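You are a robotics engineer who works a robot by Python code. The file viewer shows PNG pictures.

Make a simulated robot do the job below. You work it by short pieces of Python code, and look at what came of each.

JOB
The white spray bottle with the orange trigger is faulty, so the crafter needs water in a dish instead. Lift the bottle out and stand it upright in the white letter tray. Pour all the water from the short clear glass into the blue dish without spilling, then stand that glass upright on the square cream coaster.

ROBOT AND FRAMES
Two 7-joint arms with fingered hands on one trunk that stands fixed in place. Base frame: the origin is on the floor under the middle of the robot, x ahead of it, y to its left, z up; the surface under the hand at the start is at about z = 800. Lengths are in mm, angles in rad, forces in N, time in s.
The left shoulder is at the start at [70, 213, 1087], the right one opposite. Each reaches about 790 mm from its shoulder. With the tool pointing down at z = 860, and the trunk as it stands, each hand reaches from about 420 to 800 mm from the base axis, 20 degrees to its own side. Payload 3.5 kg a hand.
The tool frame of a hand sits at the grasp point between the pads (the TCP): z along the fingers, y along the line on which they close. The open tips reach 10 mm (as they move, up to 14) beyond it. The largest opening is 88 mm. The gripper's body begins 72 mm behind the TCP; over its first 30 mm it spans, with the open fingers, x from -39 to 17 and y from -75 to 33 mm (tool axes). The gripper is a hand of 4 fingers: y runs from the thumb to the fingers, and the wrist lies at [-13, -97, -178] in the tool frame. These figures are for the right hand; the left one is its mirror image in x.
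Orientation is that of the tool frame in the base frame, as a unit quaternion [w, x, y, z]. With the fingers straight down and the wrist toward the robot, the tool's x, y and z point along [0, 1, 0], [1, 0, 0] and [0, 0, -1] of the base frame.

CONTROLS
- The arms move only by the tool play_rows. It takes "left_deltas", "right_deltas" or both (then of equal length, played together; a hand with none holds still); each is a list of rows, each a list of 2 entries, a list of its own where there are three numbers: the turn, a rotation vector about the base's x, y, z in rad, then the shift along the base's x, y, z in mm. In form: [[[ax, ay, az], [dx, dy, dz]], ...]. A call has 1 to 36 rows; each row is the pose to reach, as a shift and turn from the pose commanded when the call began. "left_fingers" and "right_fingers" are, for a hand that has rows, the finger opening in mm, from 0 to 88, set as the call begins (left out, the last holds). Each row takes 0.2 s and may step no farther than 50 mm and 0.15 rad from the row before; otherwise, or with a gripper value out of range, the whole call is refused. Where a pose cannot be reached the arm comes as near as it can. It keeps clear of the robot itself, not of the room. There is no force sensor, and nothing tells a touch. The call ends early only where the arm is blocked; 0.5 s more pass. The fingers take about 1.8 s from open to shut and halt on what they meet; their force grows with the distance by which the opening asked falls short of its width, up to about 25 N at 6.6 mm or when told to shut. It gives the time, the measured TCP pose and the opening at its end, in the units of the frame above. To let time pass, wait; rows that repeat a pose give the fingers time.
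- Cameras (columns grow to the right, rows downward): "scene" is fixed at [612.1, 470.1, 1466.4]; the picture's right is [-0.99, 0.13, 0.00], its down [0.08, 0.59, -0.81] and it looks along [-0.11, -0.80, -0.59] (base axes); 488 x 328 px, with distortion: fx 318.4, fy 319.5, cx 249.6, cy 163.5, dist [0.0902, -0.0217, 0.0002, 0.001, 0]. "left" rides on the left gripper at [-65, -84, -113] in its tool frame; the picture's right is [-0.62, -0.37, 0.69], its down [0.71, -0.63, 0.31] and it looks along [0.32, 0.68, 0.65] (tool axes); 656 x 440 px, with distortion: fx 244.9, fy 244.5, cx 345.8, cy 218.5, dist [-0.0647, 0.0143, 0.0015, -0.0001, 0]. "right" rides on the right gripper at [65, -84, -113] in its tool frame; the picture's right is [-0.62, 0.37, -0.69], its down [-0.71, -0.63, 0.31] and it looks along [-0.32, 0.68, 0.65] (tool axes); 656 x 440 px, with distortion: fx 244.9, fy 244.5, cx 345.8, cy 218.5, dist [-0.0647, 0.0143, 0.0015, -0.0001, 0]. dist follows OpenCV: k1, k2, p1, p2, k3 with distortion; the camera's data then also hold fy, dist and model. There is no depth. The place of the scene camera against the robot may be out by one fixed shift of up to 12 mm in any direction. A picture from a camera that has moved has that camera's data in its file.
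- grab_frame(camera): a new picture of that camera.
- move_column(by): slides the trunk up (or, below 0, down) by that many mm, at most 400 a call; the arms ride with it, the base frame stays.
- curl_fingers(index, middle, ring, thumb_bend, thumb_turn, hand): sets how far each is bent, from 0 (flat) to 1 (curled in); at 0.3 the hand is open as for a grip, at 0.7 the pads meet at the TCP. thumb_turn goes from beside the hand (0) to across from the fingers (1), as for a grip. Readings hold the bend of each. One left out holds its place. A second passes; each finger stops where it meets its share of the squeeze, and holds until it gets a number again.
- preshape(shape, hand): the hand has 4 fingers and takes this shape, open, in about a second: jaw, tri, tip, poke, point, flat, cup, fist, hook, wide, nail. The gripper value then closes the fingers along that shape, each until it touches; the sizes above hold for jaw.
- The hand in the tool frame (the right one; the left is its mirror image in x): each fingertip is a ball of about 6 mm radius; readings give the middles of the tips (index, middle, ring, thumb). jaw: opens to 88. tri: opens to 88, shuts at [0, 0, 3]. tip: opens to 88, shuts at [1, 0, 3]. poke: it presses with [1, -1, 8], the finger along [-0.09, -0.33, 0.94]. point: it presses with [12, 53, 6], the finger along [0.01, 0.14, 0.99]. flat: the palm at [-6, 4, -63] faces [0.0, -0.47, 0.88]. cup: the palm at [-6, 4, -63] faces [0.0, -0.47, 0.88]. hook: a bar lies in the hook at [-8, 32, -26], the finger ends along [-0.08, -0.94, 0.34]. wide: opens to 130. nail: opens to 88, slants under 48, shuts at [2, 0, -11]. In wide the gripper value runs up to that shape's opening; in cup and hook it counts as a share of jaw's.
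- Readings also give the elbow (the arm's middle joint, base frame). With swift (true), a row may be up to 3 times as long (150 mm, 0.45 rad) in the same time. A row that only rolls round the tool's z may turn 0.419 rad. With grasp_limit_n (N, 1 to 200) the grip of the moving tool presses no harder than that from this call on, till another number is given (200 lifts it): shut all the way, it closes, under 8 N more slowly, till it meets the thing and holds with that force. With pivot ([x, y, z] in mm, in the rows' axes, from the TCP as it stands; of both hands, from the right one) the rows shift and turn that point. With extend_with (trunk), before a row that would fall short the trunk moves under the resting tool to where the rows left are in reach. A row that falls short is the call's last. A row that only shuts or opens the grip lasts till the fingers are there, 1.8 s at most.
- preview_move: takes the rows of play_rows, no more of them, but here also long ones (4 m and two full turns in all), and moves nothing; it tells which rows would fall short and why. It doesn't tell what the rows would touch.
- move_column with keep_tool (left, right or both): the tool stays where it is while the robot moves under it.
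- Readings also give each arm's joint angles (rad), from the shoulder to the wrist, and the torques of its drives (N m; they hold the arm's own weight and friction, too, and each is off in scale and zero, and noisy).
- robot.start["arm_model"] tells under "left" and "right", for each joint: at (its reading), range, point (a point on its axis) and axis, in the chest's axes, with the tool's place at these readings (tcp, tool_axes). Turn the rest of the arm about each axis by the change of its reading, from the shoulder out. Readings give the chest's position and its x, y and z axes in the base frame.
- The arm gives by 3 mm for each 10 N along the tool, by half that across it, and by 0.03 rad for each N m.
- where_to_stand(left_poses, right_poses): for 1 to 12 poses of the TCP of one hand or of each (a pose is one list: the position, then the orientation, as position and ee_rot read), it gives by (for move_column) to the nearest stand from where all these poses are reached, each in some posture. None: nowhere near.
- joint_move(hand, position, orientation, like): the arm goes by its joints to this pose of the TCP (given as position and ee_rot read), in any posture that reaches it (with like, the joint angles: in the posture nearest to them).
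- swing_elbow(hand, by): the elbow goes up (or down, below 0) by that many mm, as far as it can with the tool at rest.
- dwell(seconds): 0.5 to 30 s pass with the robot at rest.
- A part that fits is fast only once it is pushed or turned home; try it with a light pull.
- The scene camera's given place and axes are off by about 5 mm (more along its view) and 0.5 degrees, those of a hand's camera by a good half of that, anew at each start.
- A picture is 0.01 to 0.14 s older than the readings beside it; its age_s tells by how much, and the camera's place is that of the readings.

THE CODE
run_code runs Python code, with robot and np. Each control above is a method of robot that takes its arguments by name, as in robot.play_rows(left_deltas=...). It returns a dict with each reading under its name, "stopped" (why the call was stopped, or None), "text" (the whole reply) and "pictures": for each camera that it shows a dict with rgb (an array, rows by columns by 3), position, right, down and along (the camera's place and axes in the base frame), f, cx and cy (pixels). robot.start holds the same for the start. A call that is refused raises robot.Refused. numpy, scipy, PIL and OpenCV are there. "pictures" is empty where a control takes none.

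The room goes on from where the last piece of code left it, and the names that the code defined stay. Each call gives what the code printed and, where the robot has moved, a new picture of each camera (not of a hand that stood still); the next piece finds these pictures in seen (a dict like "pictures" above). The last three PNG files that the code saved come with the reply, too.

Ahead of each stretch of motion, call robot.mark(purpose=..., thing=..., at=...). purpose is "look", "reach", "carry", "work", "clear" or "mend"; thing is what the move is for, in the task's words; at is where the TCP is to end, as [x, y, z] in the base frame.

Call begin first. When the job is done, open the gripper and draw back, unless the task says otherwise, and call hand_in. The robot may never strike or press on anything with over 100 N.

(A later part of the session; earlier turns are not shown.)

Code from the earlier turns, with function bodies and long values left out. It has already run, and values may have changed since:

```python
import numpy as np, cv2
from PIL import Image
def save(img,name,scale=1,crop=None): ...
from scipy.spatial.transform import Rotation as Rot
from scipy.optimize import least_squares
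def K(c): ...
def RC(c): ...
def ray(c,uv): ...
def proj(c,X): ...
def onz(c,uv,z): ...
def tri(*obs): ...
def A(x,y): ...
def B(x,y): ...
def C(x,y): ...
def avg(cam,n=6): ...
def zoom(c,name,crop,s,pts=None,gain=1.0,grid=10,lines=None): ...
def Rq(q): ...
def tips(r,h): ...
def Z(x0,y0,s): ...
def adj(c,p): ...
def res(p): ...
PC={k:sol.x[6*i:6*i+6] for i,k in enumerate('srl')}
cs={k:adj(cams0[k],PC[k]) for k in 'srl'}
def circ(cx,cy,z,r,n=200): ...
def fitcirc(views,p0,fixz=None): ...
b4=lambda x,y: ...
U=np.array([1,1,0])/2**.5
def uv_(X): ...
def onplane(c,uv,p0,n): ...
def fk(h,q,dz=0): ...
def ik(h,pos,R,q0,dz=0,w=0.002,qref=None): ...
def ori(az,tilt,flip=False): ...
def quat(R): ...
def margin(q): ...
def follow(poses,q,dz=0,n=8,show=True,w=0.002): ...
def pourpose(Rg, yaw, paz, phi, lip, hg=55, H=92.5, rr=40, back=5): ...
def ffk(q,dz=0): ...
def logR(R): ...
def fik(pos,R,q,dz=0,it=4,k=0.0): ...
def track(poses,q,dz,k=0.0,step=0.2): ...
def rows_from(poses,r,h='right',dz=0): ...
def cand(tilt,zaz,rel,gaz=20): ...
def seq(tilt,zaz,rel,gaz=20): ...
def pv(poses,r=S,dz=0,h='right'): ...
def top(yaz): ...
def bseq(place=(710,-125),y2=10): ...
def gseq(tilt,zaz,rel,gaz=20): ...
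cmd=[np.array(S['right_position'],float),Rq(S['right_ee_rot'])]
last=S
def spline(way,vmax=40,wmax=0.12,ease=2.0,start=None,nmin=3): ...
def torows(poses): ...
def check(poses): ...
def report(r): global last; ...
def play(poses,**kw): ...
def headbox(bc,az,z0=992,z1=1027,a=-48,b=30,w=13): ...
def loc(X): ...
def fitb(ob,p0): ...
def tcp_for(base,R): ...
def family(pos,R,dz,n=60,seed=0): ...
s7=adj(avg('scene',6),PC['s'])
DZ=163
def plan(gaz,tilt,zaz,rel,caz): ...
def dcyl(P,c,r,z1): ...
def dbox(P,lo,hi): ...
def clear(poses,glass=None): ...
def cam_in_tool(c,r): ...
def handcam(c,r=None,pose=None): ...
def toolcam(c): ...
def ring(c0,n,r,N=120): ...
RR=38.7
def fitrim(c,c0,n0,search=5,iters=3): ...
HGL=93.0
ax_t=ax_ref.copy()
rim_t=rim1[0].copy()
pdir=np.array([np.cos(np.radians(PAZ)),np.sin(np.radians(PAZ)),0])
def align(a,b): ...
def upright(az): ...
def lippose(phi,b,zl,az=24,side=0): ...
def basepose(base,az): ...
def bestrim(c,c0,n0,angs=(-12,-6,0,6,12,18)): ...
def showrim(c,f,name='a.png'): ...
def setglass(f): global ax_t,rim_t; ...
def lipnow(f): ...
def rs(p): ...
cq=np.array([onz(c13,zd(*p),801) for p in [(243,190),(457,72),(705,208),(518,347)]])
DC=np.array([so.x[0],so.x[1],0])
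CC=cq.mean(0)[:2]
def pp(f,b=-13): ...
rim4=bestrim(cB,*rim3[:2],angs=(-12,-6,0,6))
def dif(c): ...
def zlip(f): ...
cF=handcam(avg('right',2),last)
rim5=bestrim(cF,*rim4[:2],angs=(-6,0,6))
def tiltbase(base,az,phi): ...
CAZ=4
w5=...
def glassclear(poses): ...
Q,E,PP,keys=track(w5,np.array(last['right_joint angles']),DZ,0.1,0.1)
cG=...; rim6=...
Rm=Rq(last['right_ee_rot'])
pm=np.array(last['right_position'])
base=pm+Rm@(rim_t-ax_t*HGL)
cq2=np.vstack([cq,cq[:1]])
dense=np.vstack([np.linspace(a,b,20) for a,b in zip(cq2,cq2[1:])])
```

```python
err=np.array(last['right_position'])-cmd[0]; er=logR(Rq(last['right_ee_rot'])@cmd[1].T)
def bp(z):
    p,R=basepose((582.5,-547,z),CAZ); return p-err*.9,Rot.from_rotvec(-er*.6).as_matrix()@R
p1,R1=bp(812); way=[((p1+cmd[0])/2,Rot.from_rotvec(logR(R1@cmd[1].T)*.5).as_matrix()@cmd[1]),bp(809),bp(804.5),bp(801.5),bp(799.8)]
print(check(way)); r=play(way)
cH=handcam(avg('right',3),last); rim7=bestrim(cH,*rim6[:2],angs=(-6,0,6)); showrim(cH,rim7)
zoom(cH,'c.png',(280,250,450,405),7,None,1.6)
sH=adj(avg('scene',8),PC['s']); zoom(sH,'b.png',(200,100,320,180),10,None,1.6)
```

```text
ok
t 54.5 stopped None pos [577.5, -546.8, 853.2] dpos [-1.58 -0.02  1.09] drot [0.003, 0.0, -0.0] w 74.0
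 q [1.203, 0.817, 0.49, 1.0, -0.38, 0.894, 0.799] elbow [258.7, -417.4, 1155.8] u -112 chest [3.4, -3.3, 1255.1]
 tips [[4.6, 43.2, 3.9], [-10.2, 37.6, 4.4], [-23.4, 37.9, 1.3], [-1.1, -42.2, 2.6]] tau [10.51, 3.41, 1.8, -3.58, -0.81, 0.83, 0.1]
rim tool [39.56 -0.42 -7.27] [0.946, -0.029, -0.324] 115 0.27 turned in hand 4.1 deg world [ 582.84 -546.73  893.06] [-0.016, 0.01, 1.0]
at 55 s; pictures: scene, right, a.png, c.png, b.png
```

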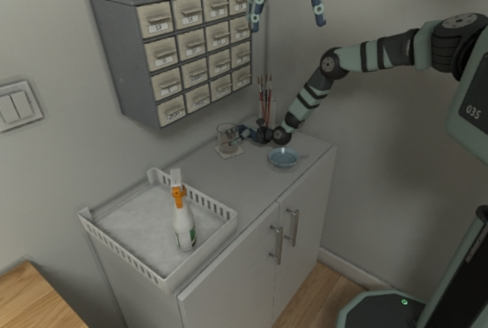

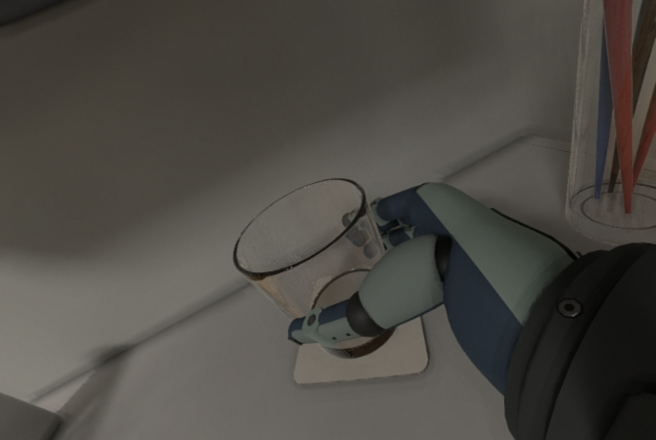

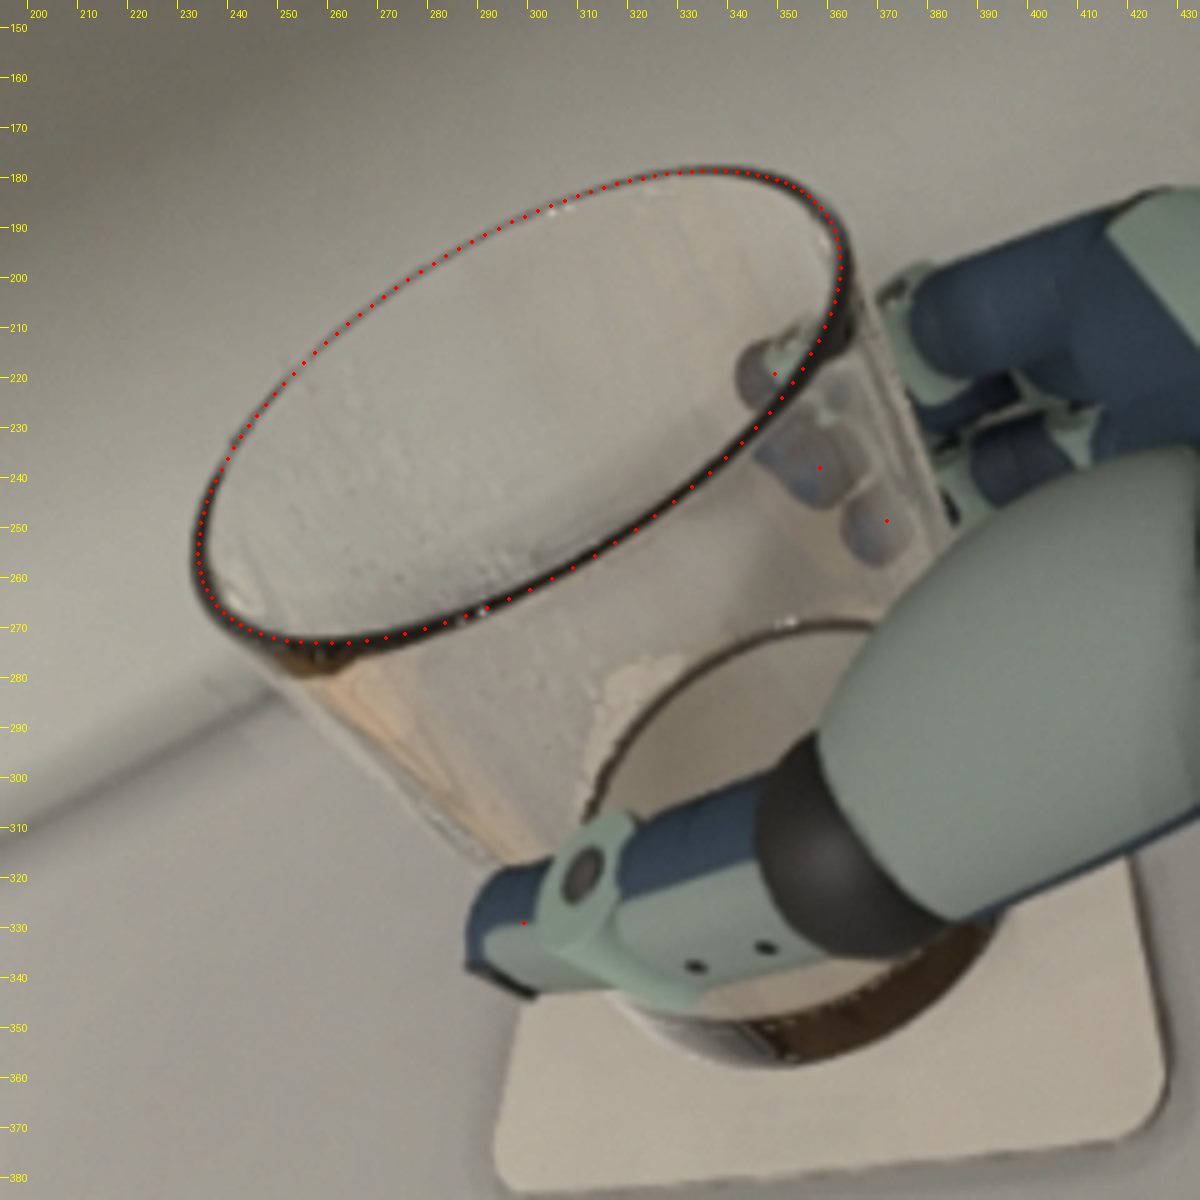

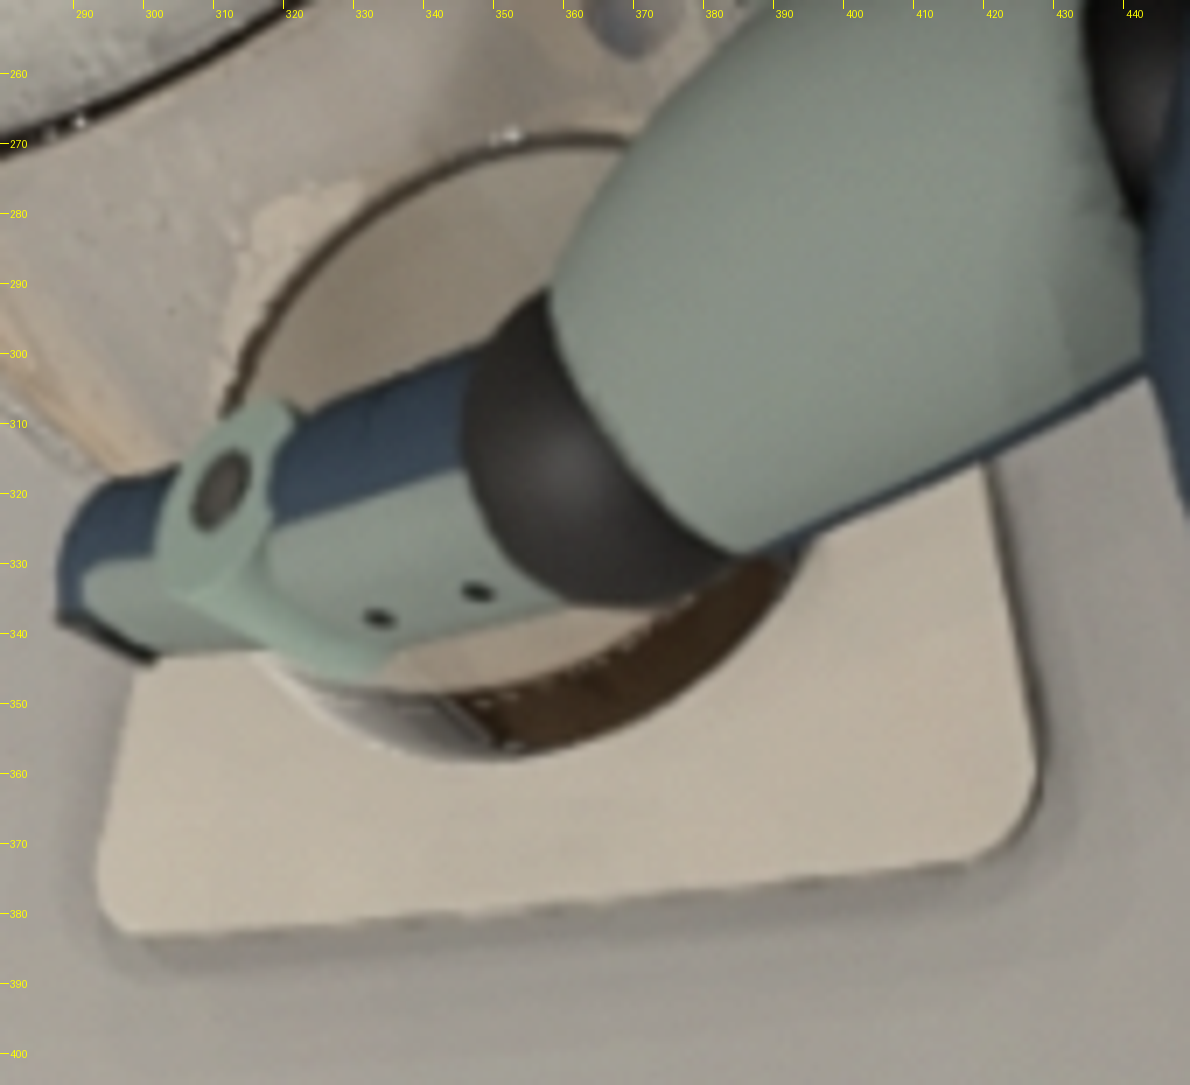

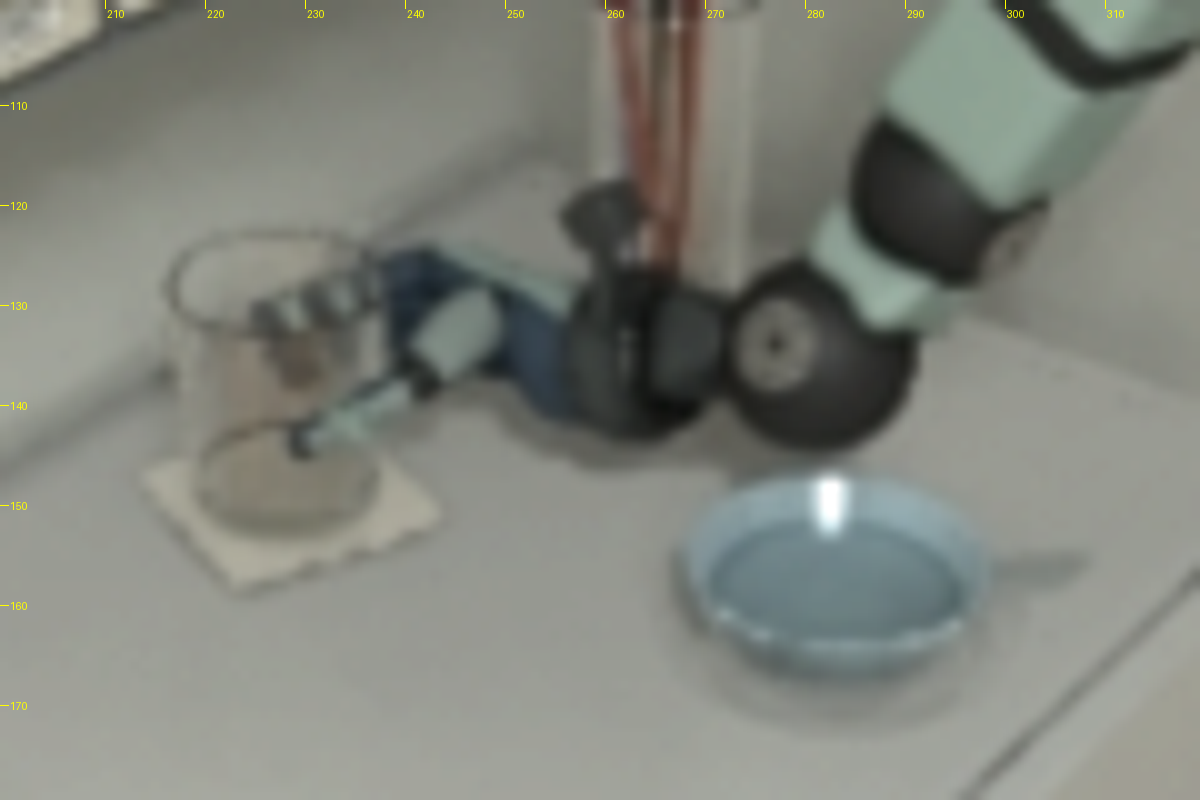

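```python
p0,R0=cmd[0].copy(),cmd[1].copy()
r=play([(p0+[0,0,-1.5],R0),(p0+[0,0,-2.5],R0)])
cI=handcam(avg('right',3),last); rim8=bestrim(cI,*rim7[:2],angs=(0,)); showrim(cI,rim8)
zoom(cI,'a.png',(280,250,450,405),7,None,1.6)
```

```text
t 55.2 stopped None pos [577.3, -545.4, 851.6] dpos [-1.78  1.38  1.99] drot [-0.003, 0.0, -0.002] w 74.0
 q [1.19, 0.81, 0.496, 0.983, -0.377, 0.892, 0.806] elbow [258.7, -416.0, 1153.1] u -111 chest [3.0, -1.6, 1255.3]
 tips [[6.6, 42.8, 4.2], [-9.3, 38.2, 3.2], [-22.8, 36.1, 1.7], [0.0, -42.7, 3.2]] tau [8.52, 2.86, 1.45, -2.31, -0.15, 0.0, 0.05]
rim tool [40.25 -0.42 -7.29] [0.946, -0.029, -0.322] 118 0.24 turned in hand 4.2 deg world [ 582.83 -545.1   892.13] [-0.014, 0.016, 1.0]
at 55 s; pictures: scene, a.png
```

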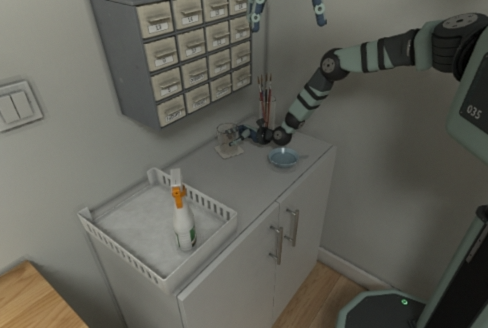

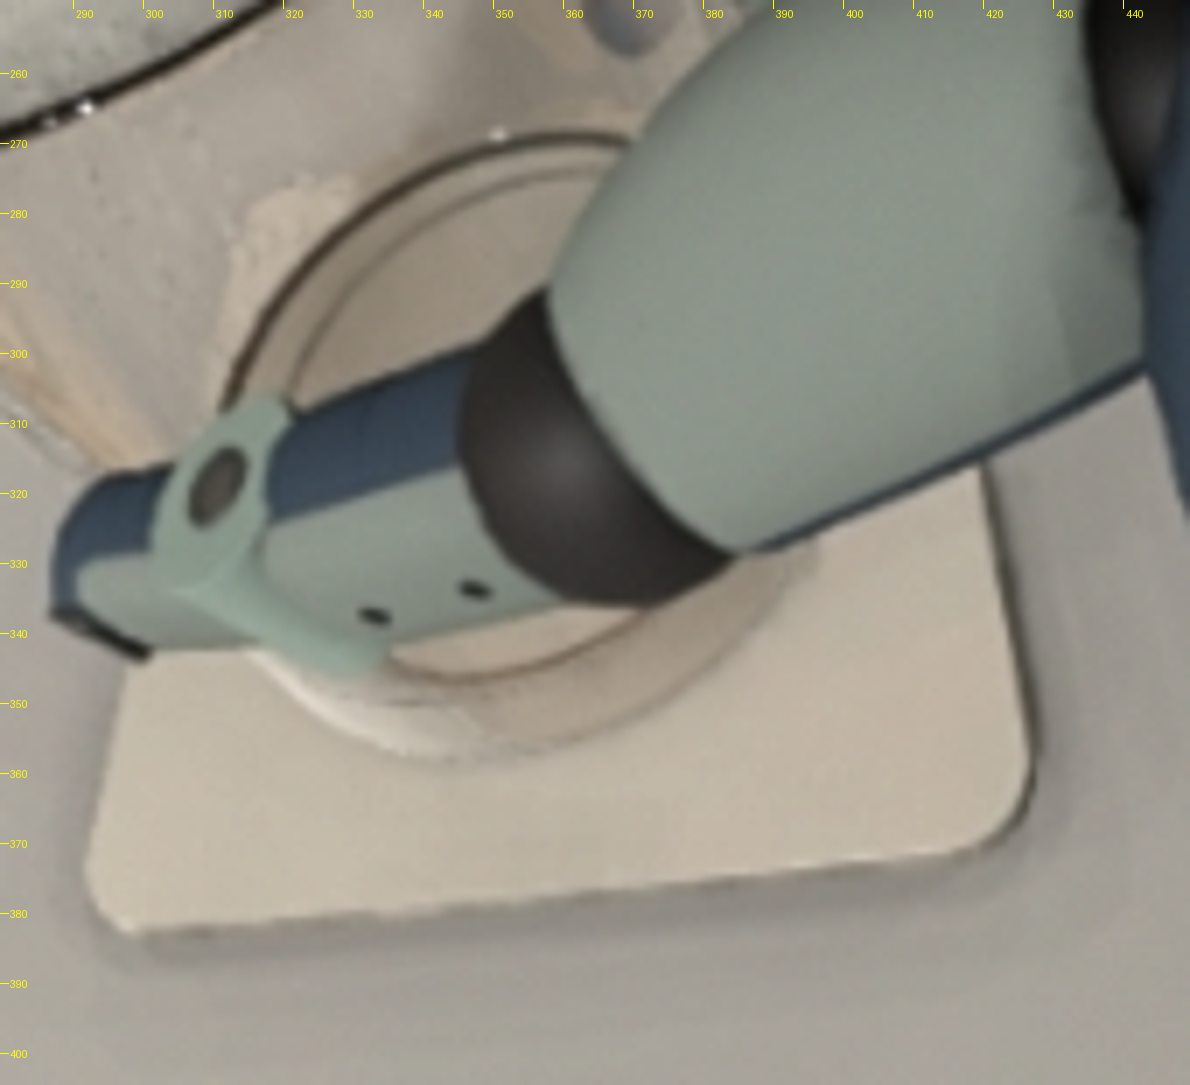

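```python
p0,R0=cmd[0].copy(),cmd[1].copy()
end=np.array([485,-470,975.])
w6=spline([(p0-30*R0[:,2]+[0,0,3],R0),(p0-62*R0[:,2]+[0,4,18],R0),(end,ori(8,32))],vmax=26,wmax=.1,ease=2.5)
print(len(w6),check(w6),clear(w6),[clear([w],(582.8,-546))['glass'] for w in w6])
robot.mark(purpose='clear',thing='short clear glass',at=end.tolist())
r=play([(p0,R0)]*2,right_fingers=88)
if r['right_grip_width']<85: print('fingers not open yet')
elif check(w6)=='ok':
    r=play(w6)
cJ=handcam(avg('right',4),last); sJ=adj(avg('scene',8),PC['s'])
zoom(sJ,'b.png',(140,65,340,270),6,None,1.5); zoom(cJ,'a.png',(150,120,656,440),2,None,1.6,grid=50)
```

```text
11 ok {'bottle': 322, 'dish': 10, 'jar': 30, 'org': 42, 'top': 22, 'tray': 254, 'back': 59, 'side': 196} [2, 6, 15, 26, 35, 44, 52, 62, 73, 81, 84]
t 60.5 stopped None pos [576.3, -545.3, 850.6] dpos [-2.78  1.48  0.99] drot [0.002, 0.005, -0.001] w 81.6
 q [1.189, 0.81, 0.496, 0.984, -0.377, 0.89, 0.808] elbow [260.3, -416.8, 1151.3] u -111 chest [3.9, -3.1, 1254.6]
 tips [[5.1, 45.8, 2.2], [-9.5, 49.7, 2.6], [-22.8, 50.5, -0.1], [-0.1, -50.7, 0.9]] tau [10.34, 3.88, 2.02, -3.04, -0.55, 0.54, -0.02]
fingers not open yet
at 62 s; pictures: scene, right, b.png, a.png
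```

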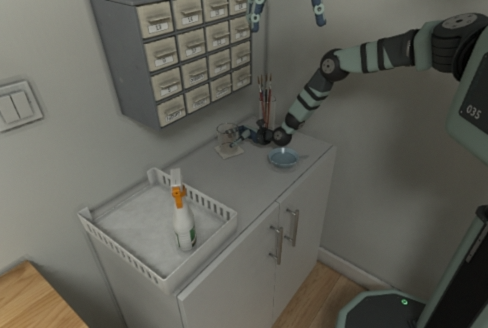

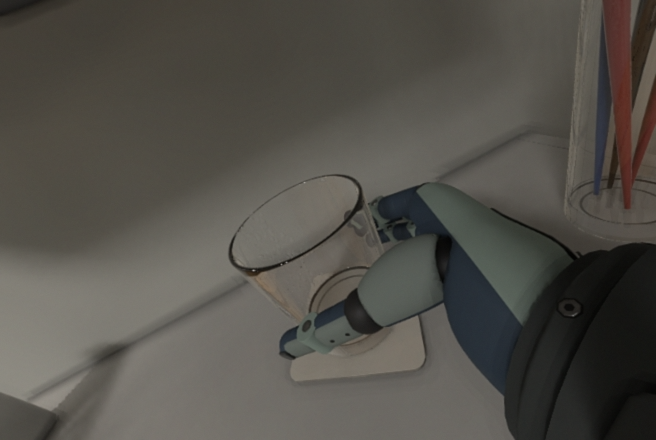

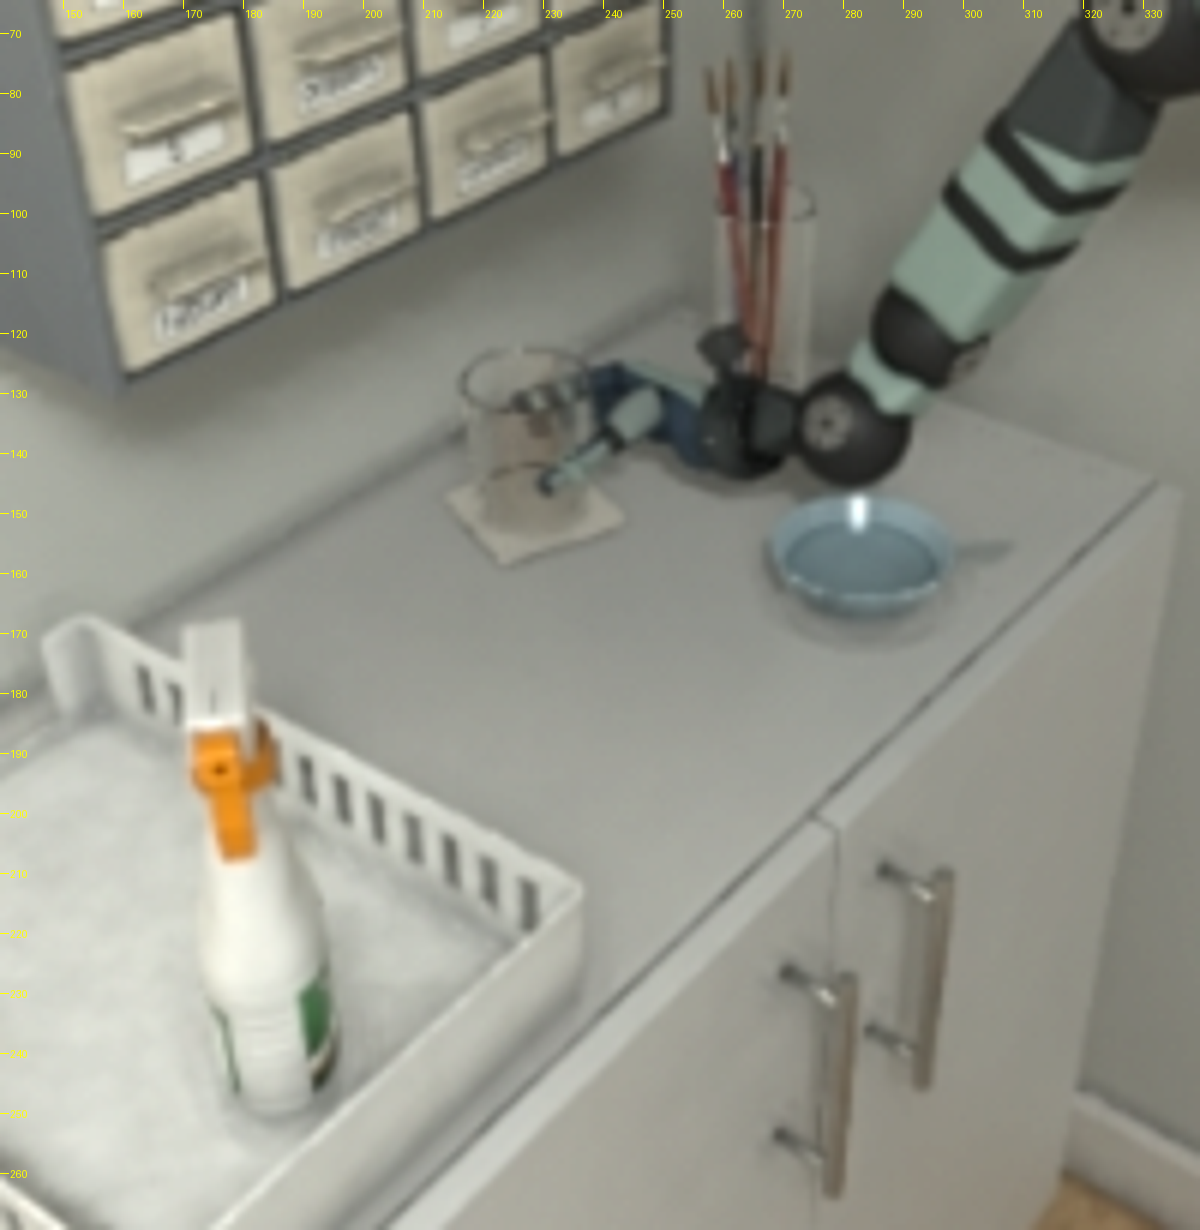

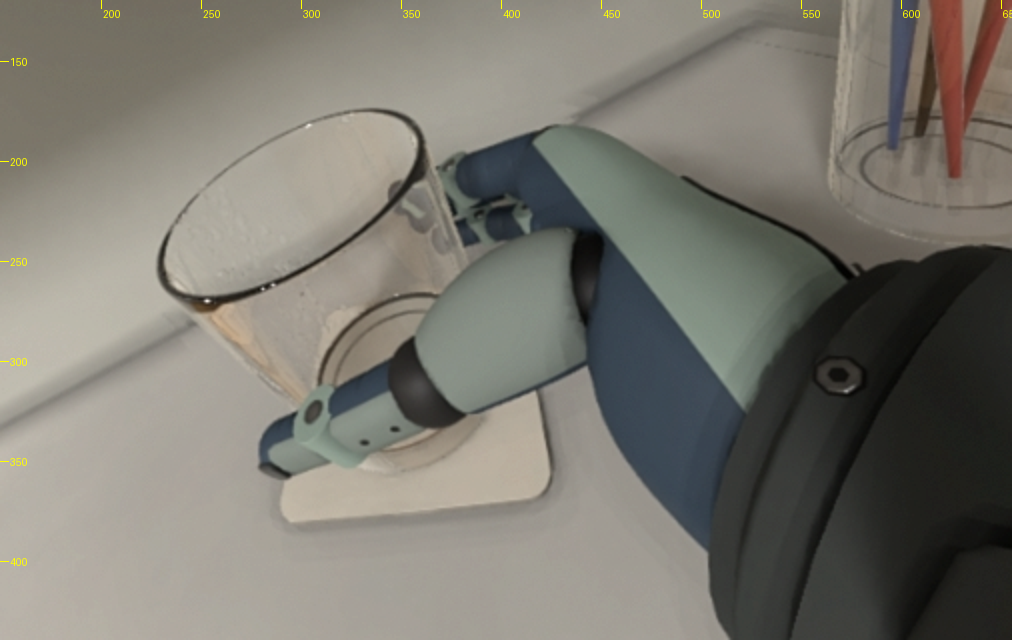

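```python
p0,R0=cmd[0].copy(),cmd[1].copy()
w6=spline([(p0-28*R0[:,2]+[0,0,8],R0),(p0-60*R0[:,2]+[0,4,26],R0),(end,ori(8,32))],vmax=26,wmax=.1,ease=2.5)
print(len(w6),check(w6),clear(w6),[clear([w],(583.5,-546))['glass'] for w in w6])
if check(w6)=='ok': r=play(w6)
cJ=handcam(avg('right',4),last); sJ=adj(avg('scene',8),PC['s'])
zoom(sJ,'b.png',(140,65,340,270),6,None,1.5); zoom(cJ,'a.png',(200,170,520,440),4,None,1.6,grid=50)
```

```text
11 ok {'bottle': 322, 'dish': 11, 'jar': 31, 'org': 42, 'top': 23, 'tray': 254, 'back': 58, 'side': 197} [3, 6, 14, 24, 35, 44, 53, 63, 74, 82, 84]
t 67.1 stopped None pos [482.3, -469.5, 976.0] dpos [-2.7  0.5  1. ] drot [0.001, 0.002, -0.006] w 81.6
 q [2.26, 1.161, -0.138, 2.04, -0.419, 1.075, 0.166] elbow [177.7, -485.8, 1301.8] u -218 chest [2.7, -3.2, 1251.4]
 tips [[5.1, 45.8, 2.2], [-9.5, 49.7, 2.6], [-22.8, 50.5, -0.1], [-0.1, -50.7, 0.9]] tau [7.15, -6.43, 4.0, -0.22, -0.69, 0.22, 0.07]
at 69 s; pictures: scene, right, b.png, a.png
```

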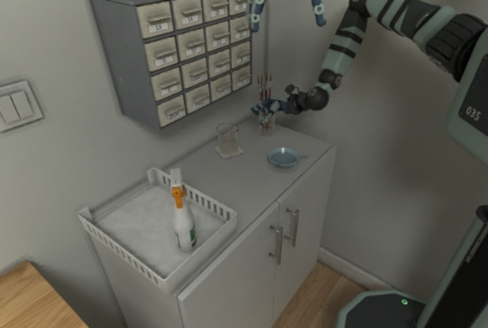

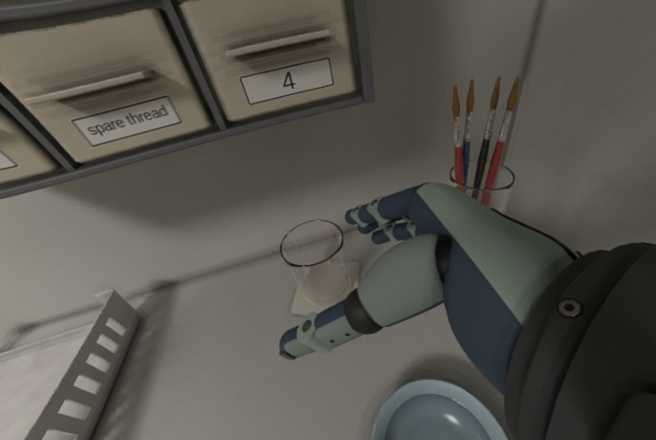

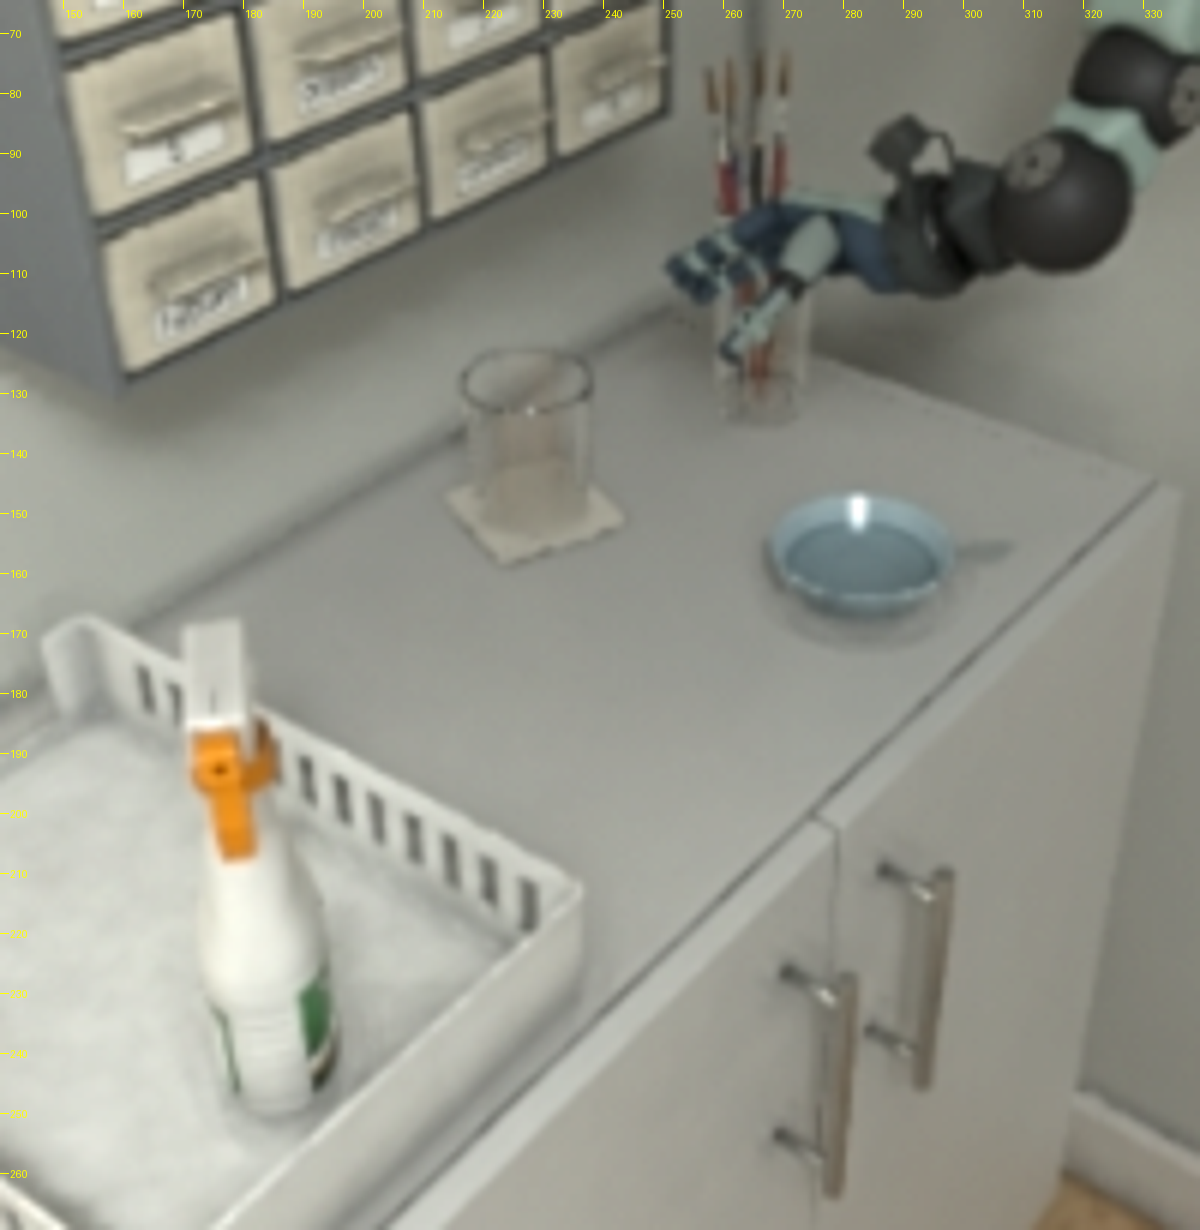

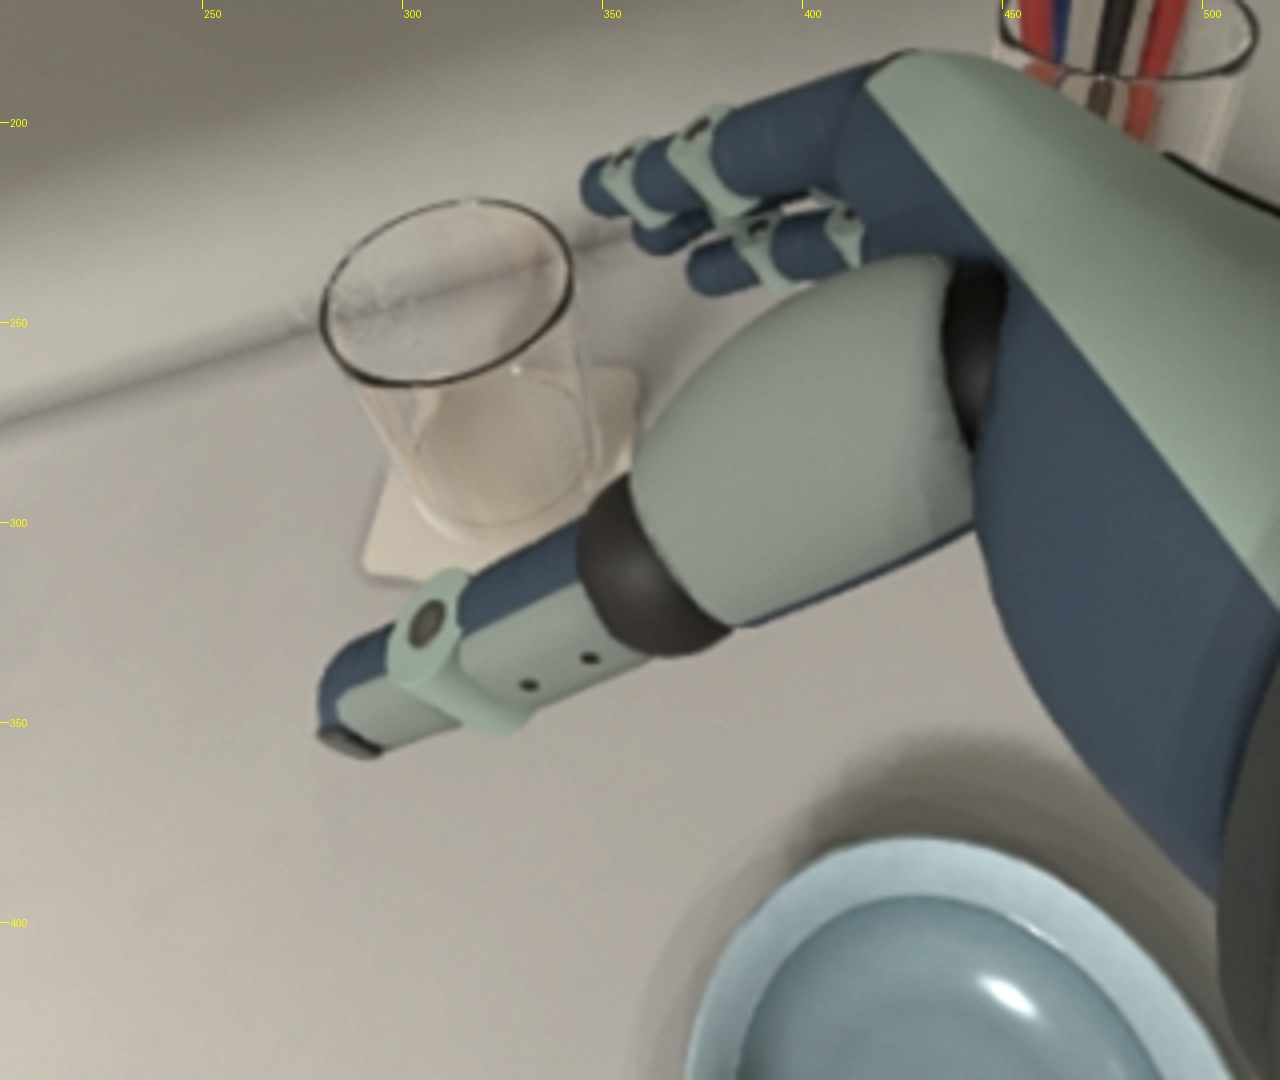

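```python
sK=avg('scene',12); a=dif(sK) if False else sK['rgb'].astype(float); b=s7['rgb'].astype(float)
k=b[175:200,240:270].mean((0,1))/a[175:200,240:270].mean((0,1)); d=(a*k-b).mean(2)
sub=d[151:163,297:313]; sub=sub-np.median(sub); m=sub<sub.min()*.5; vs,us=np.nonzero(m)
P=np.array([onz(cs['s'],(u+297,v+151),797) for u,v in zip(us,vs)])
o=onz(cs['s'],(303,156),797); pa=np.linalg.norm(np.cross(onz(cs['s'],(304,156),797)-o,onz(cs['s'],(303,157),797)-o))
print('patch area mm2',round(m.sum()*pa),'length',np.ptp(P@pdir).round(),'width',np.ptp(P@np.cross([0,0,1],pdir)).round())
zz=Z(200,170,4); gp=[zz(*p) for p in [(323,320),(350,255),(470,198),(545,215),(571,275),(520,352),(420,384),(355,372)]]
def rs(p):
    P=proj(cJ,circ(p[0],p[1],p[2],RR,2000)); return [np.linalg.norm(P-uv,axis=1).min() for uv in gp]
print('glass rim',least_squares(rs,[583,-546,892],diff_step=1e-4).x,'coaster',CC)
Image.fromarray(np.clip(128+(a*k-cs['s']['rgb'])*3,0,255).astype(np.uint8)).resize((976,656)).save('a.png')
```

```text
patch area mm2 681 length 37.0 width 21.0
glass rim [ 577.93 -543.21  897.51] coaster [ 583.64 -546.57]
at 72 s; pictures: a.png
```

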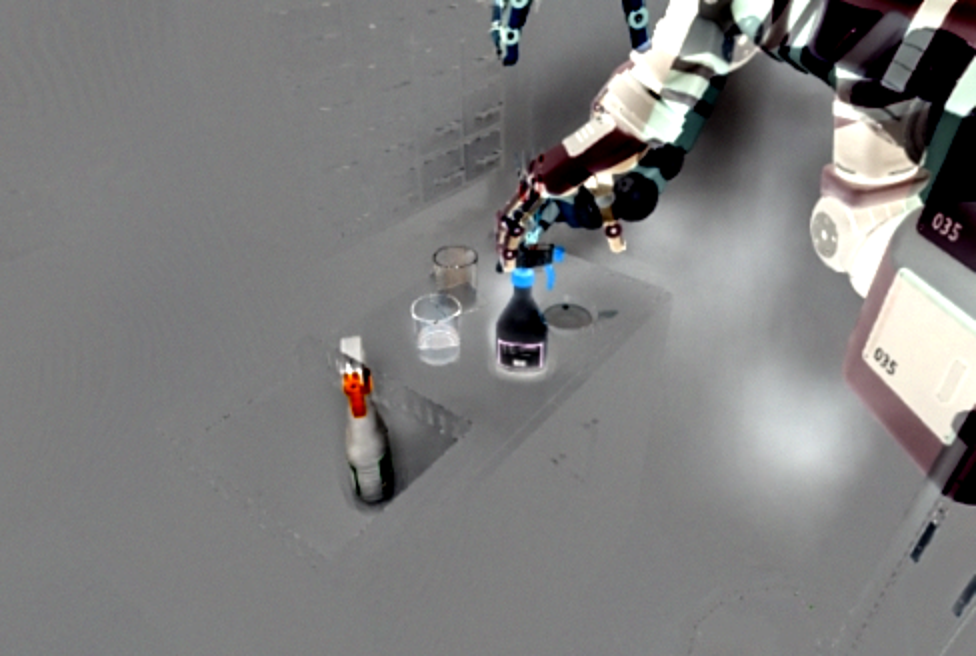

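Request:
hand_in()

```text
Handed in.
```

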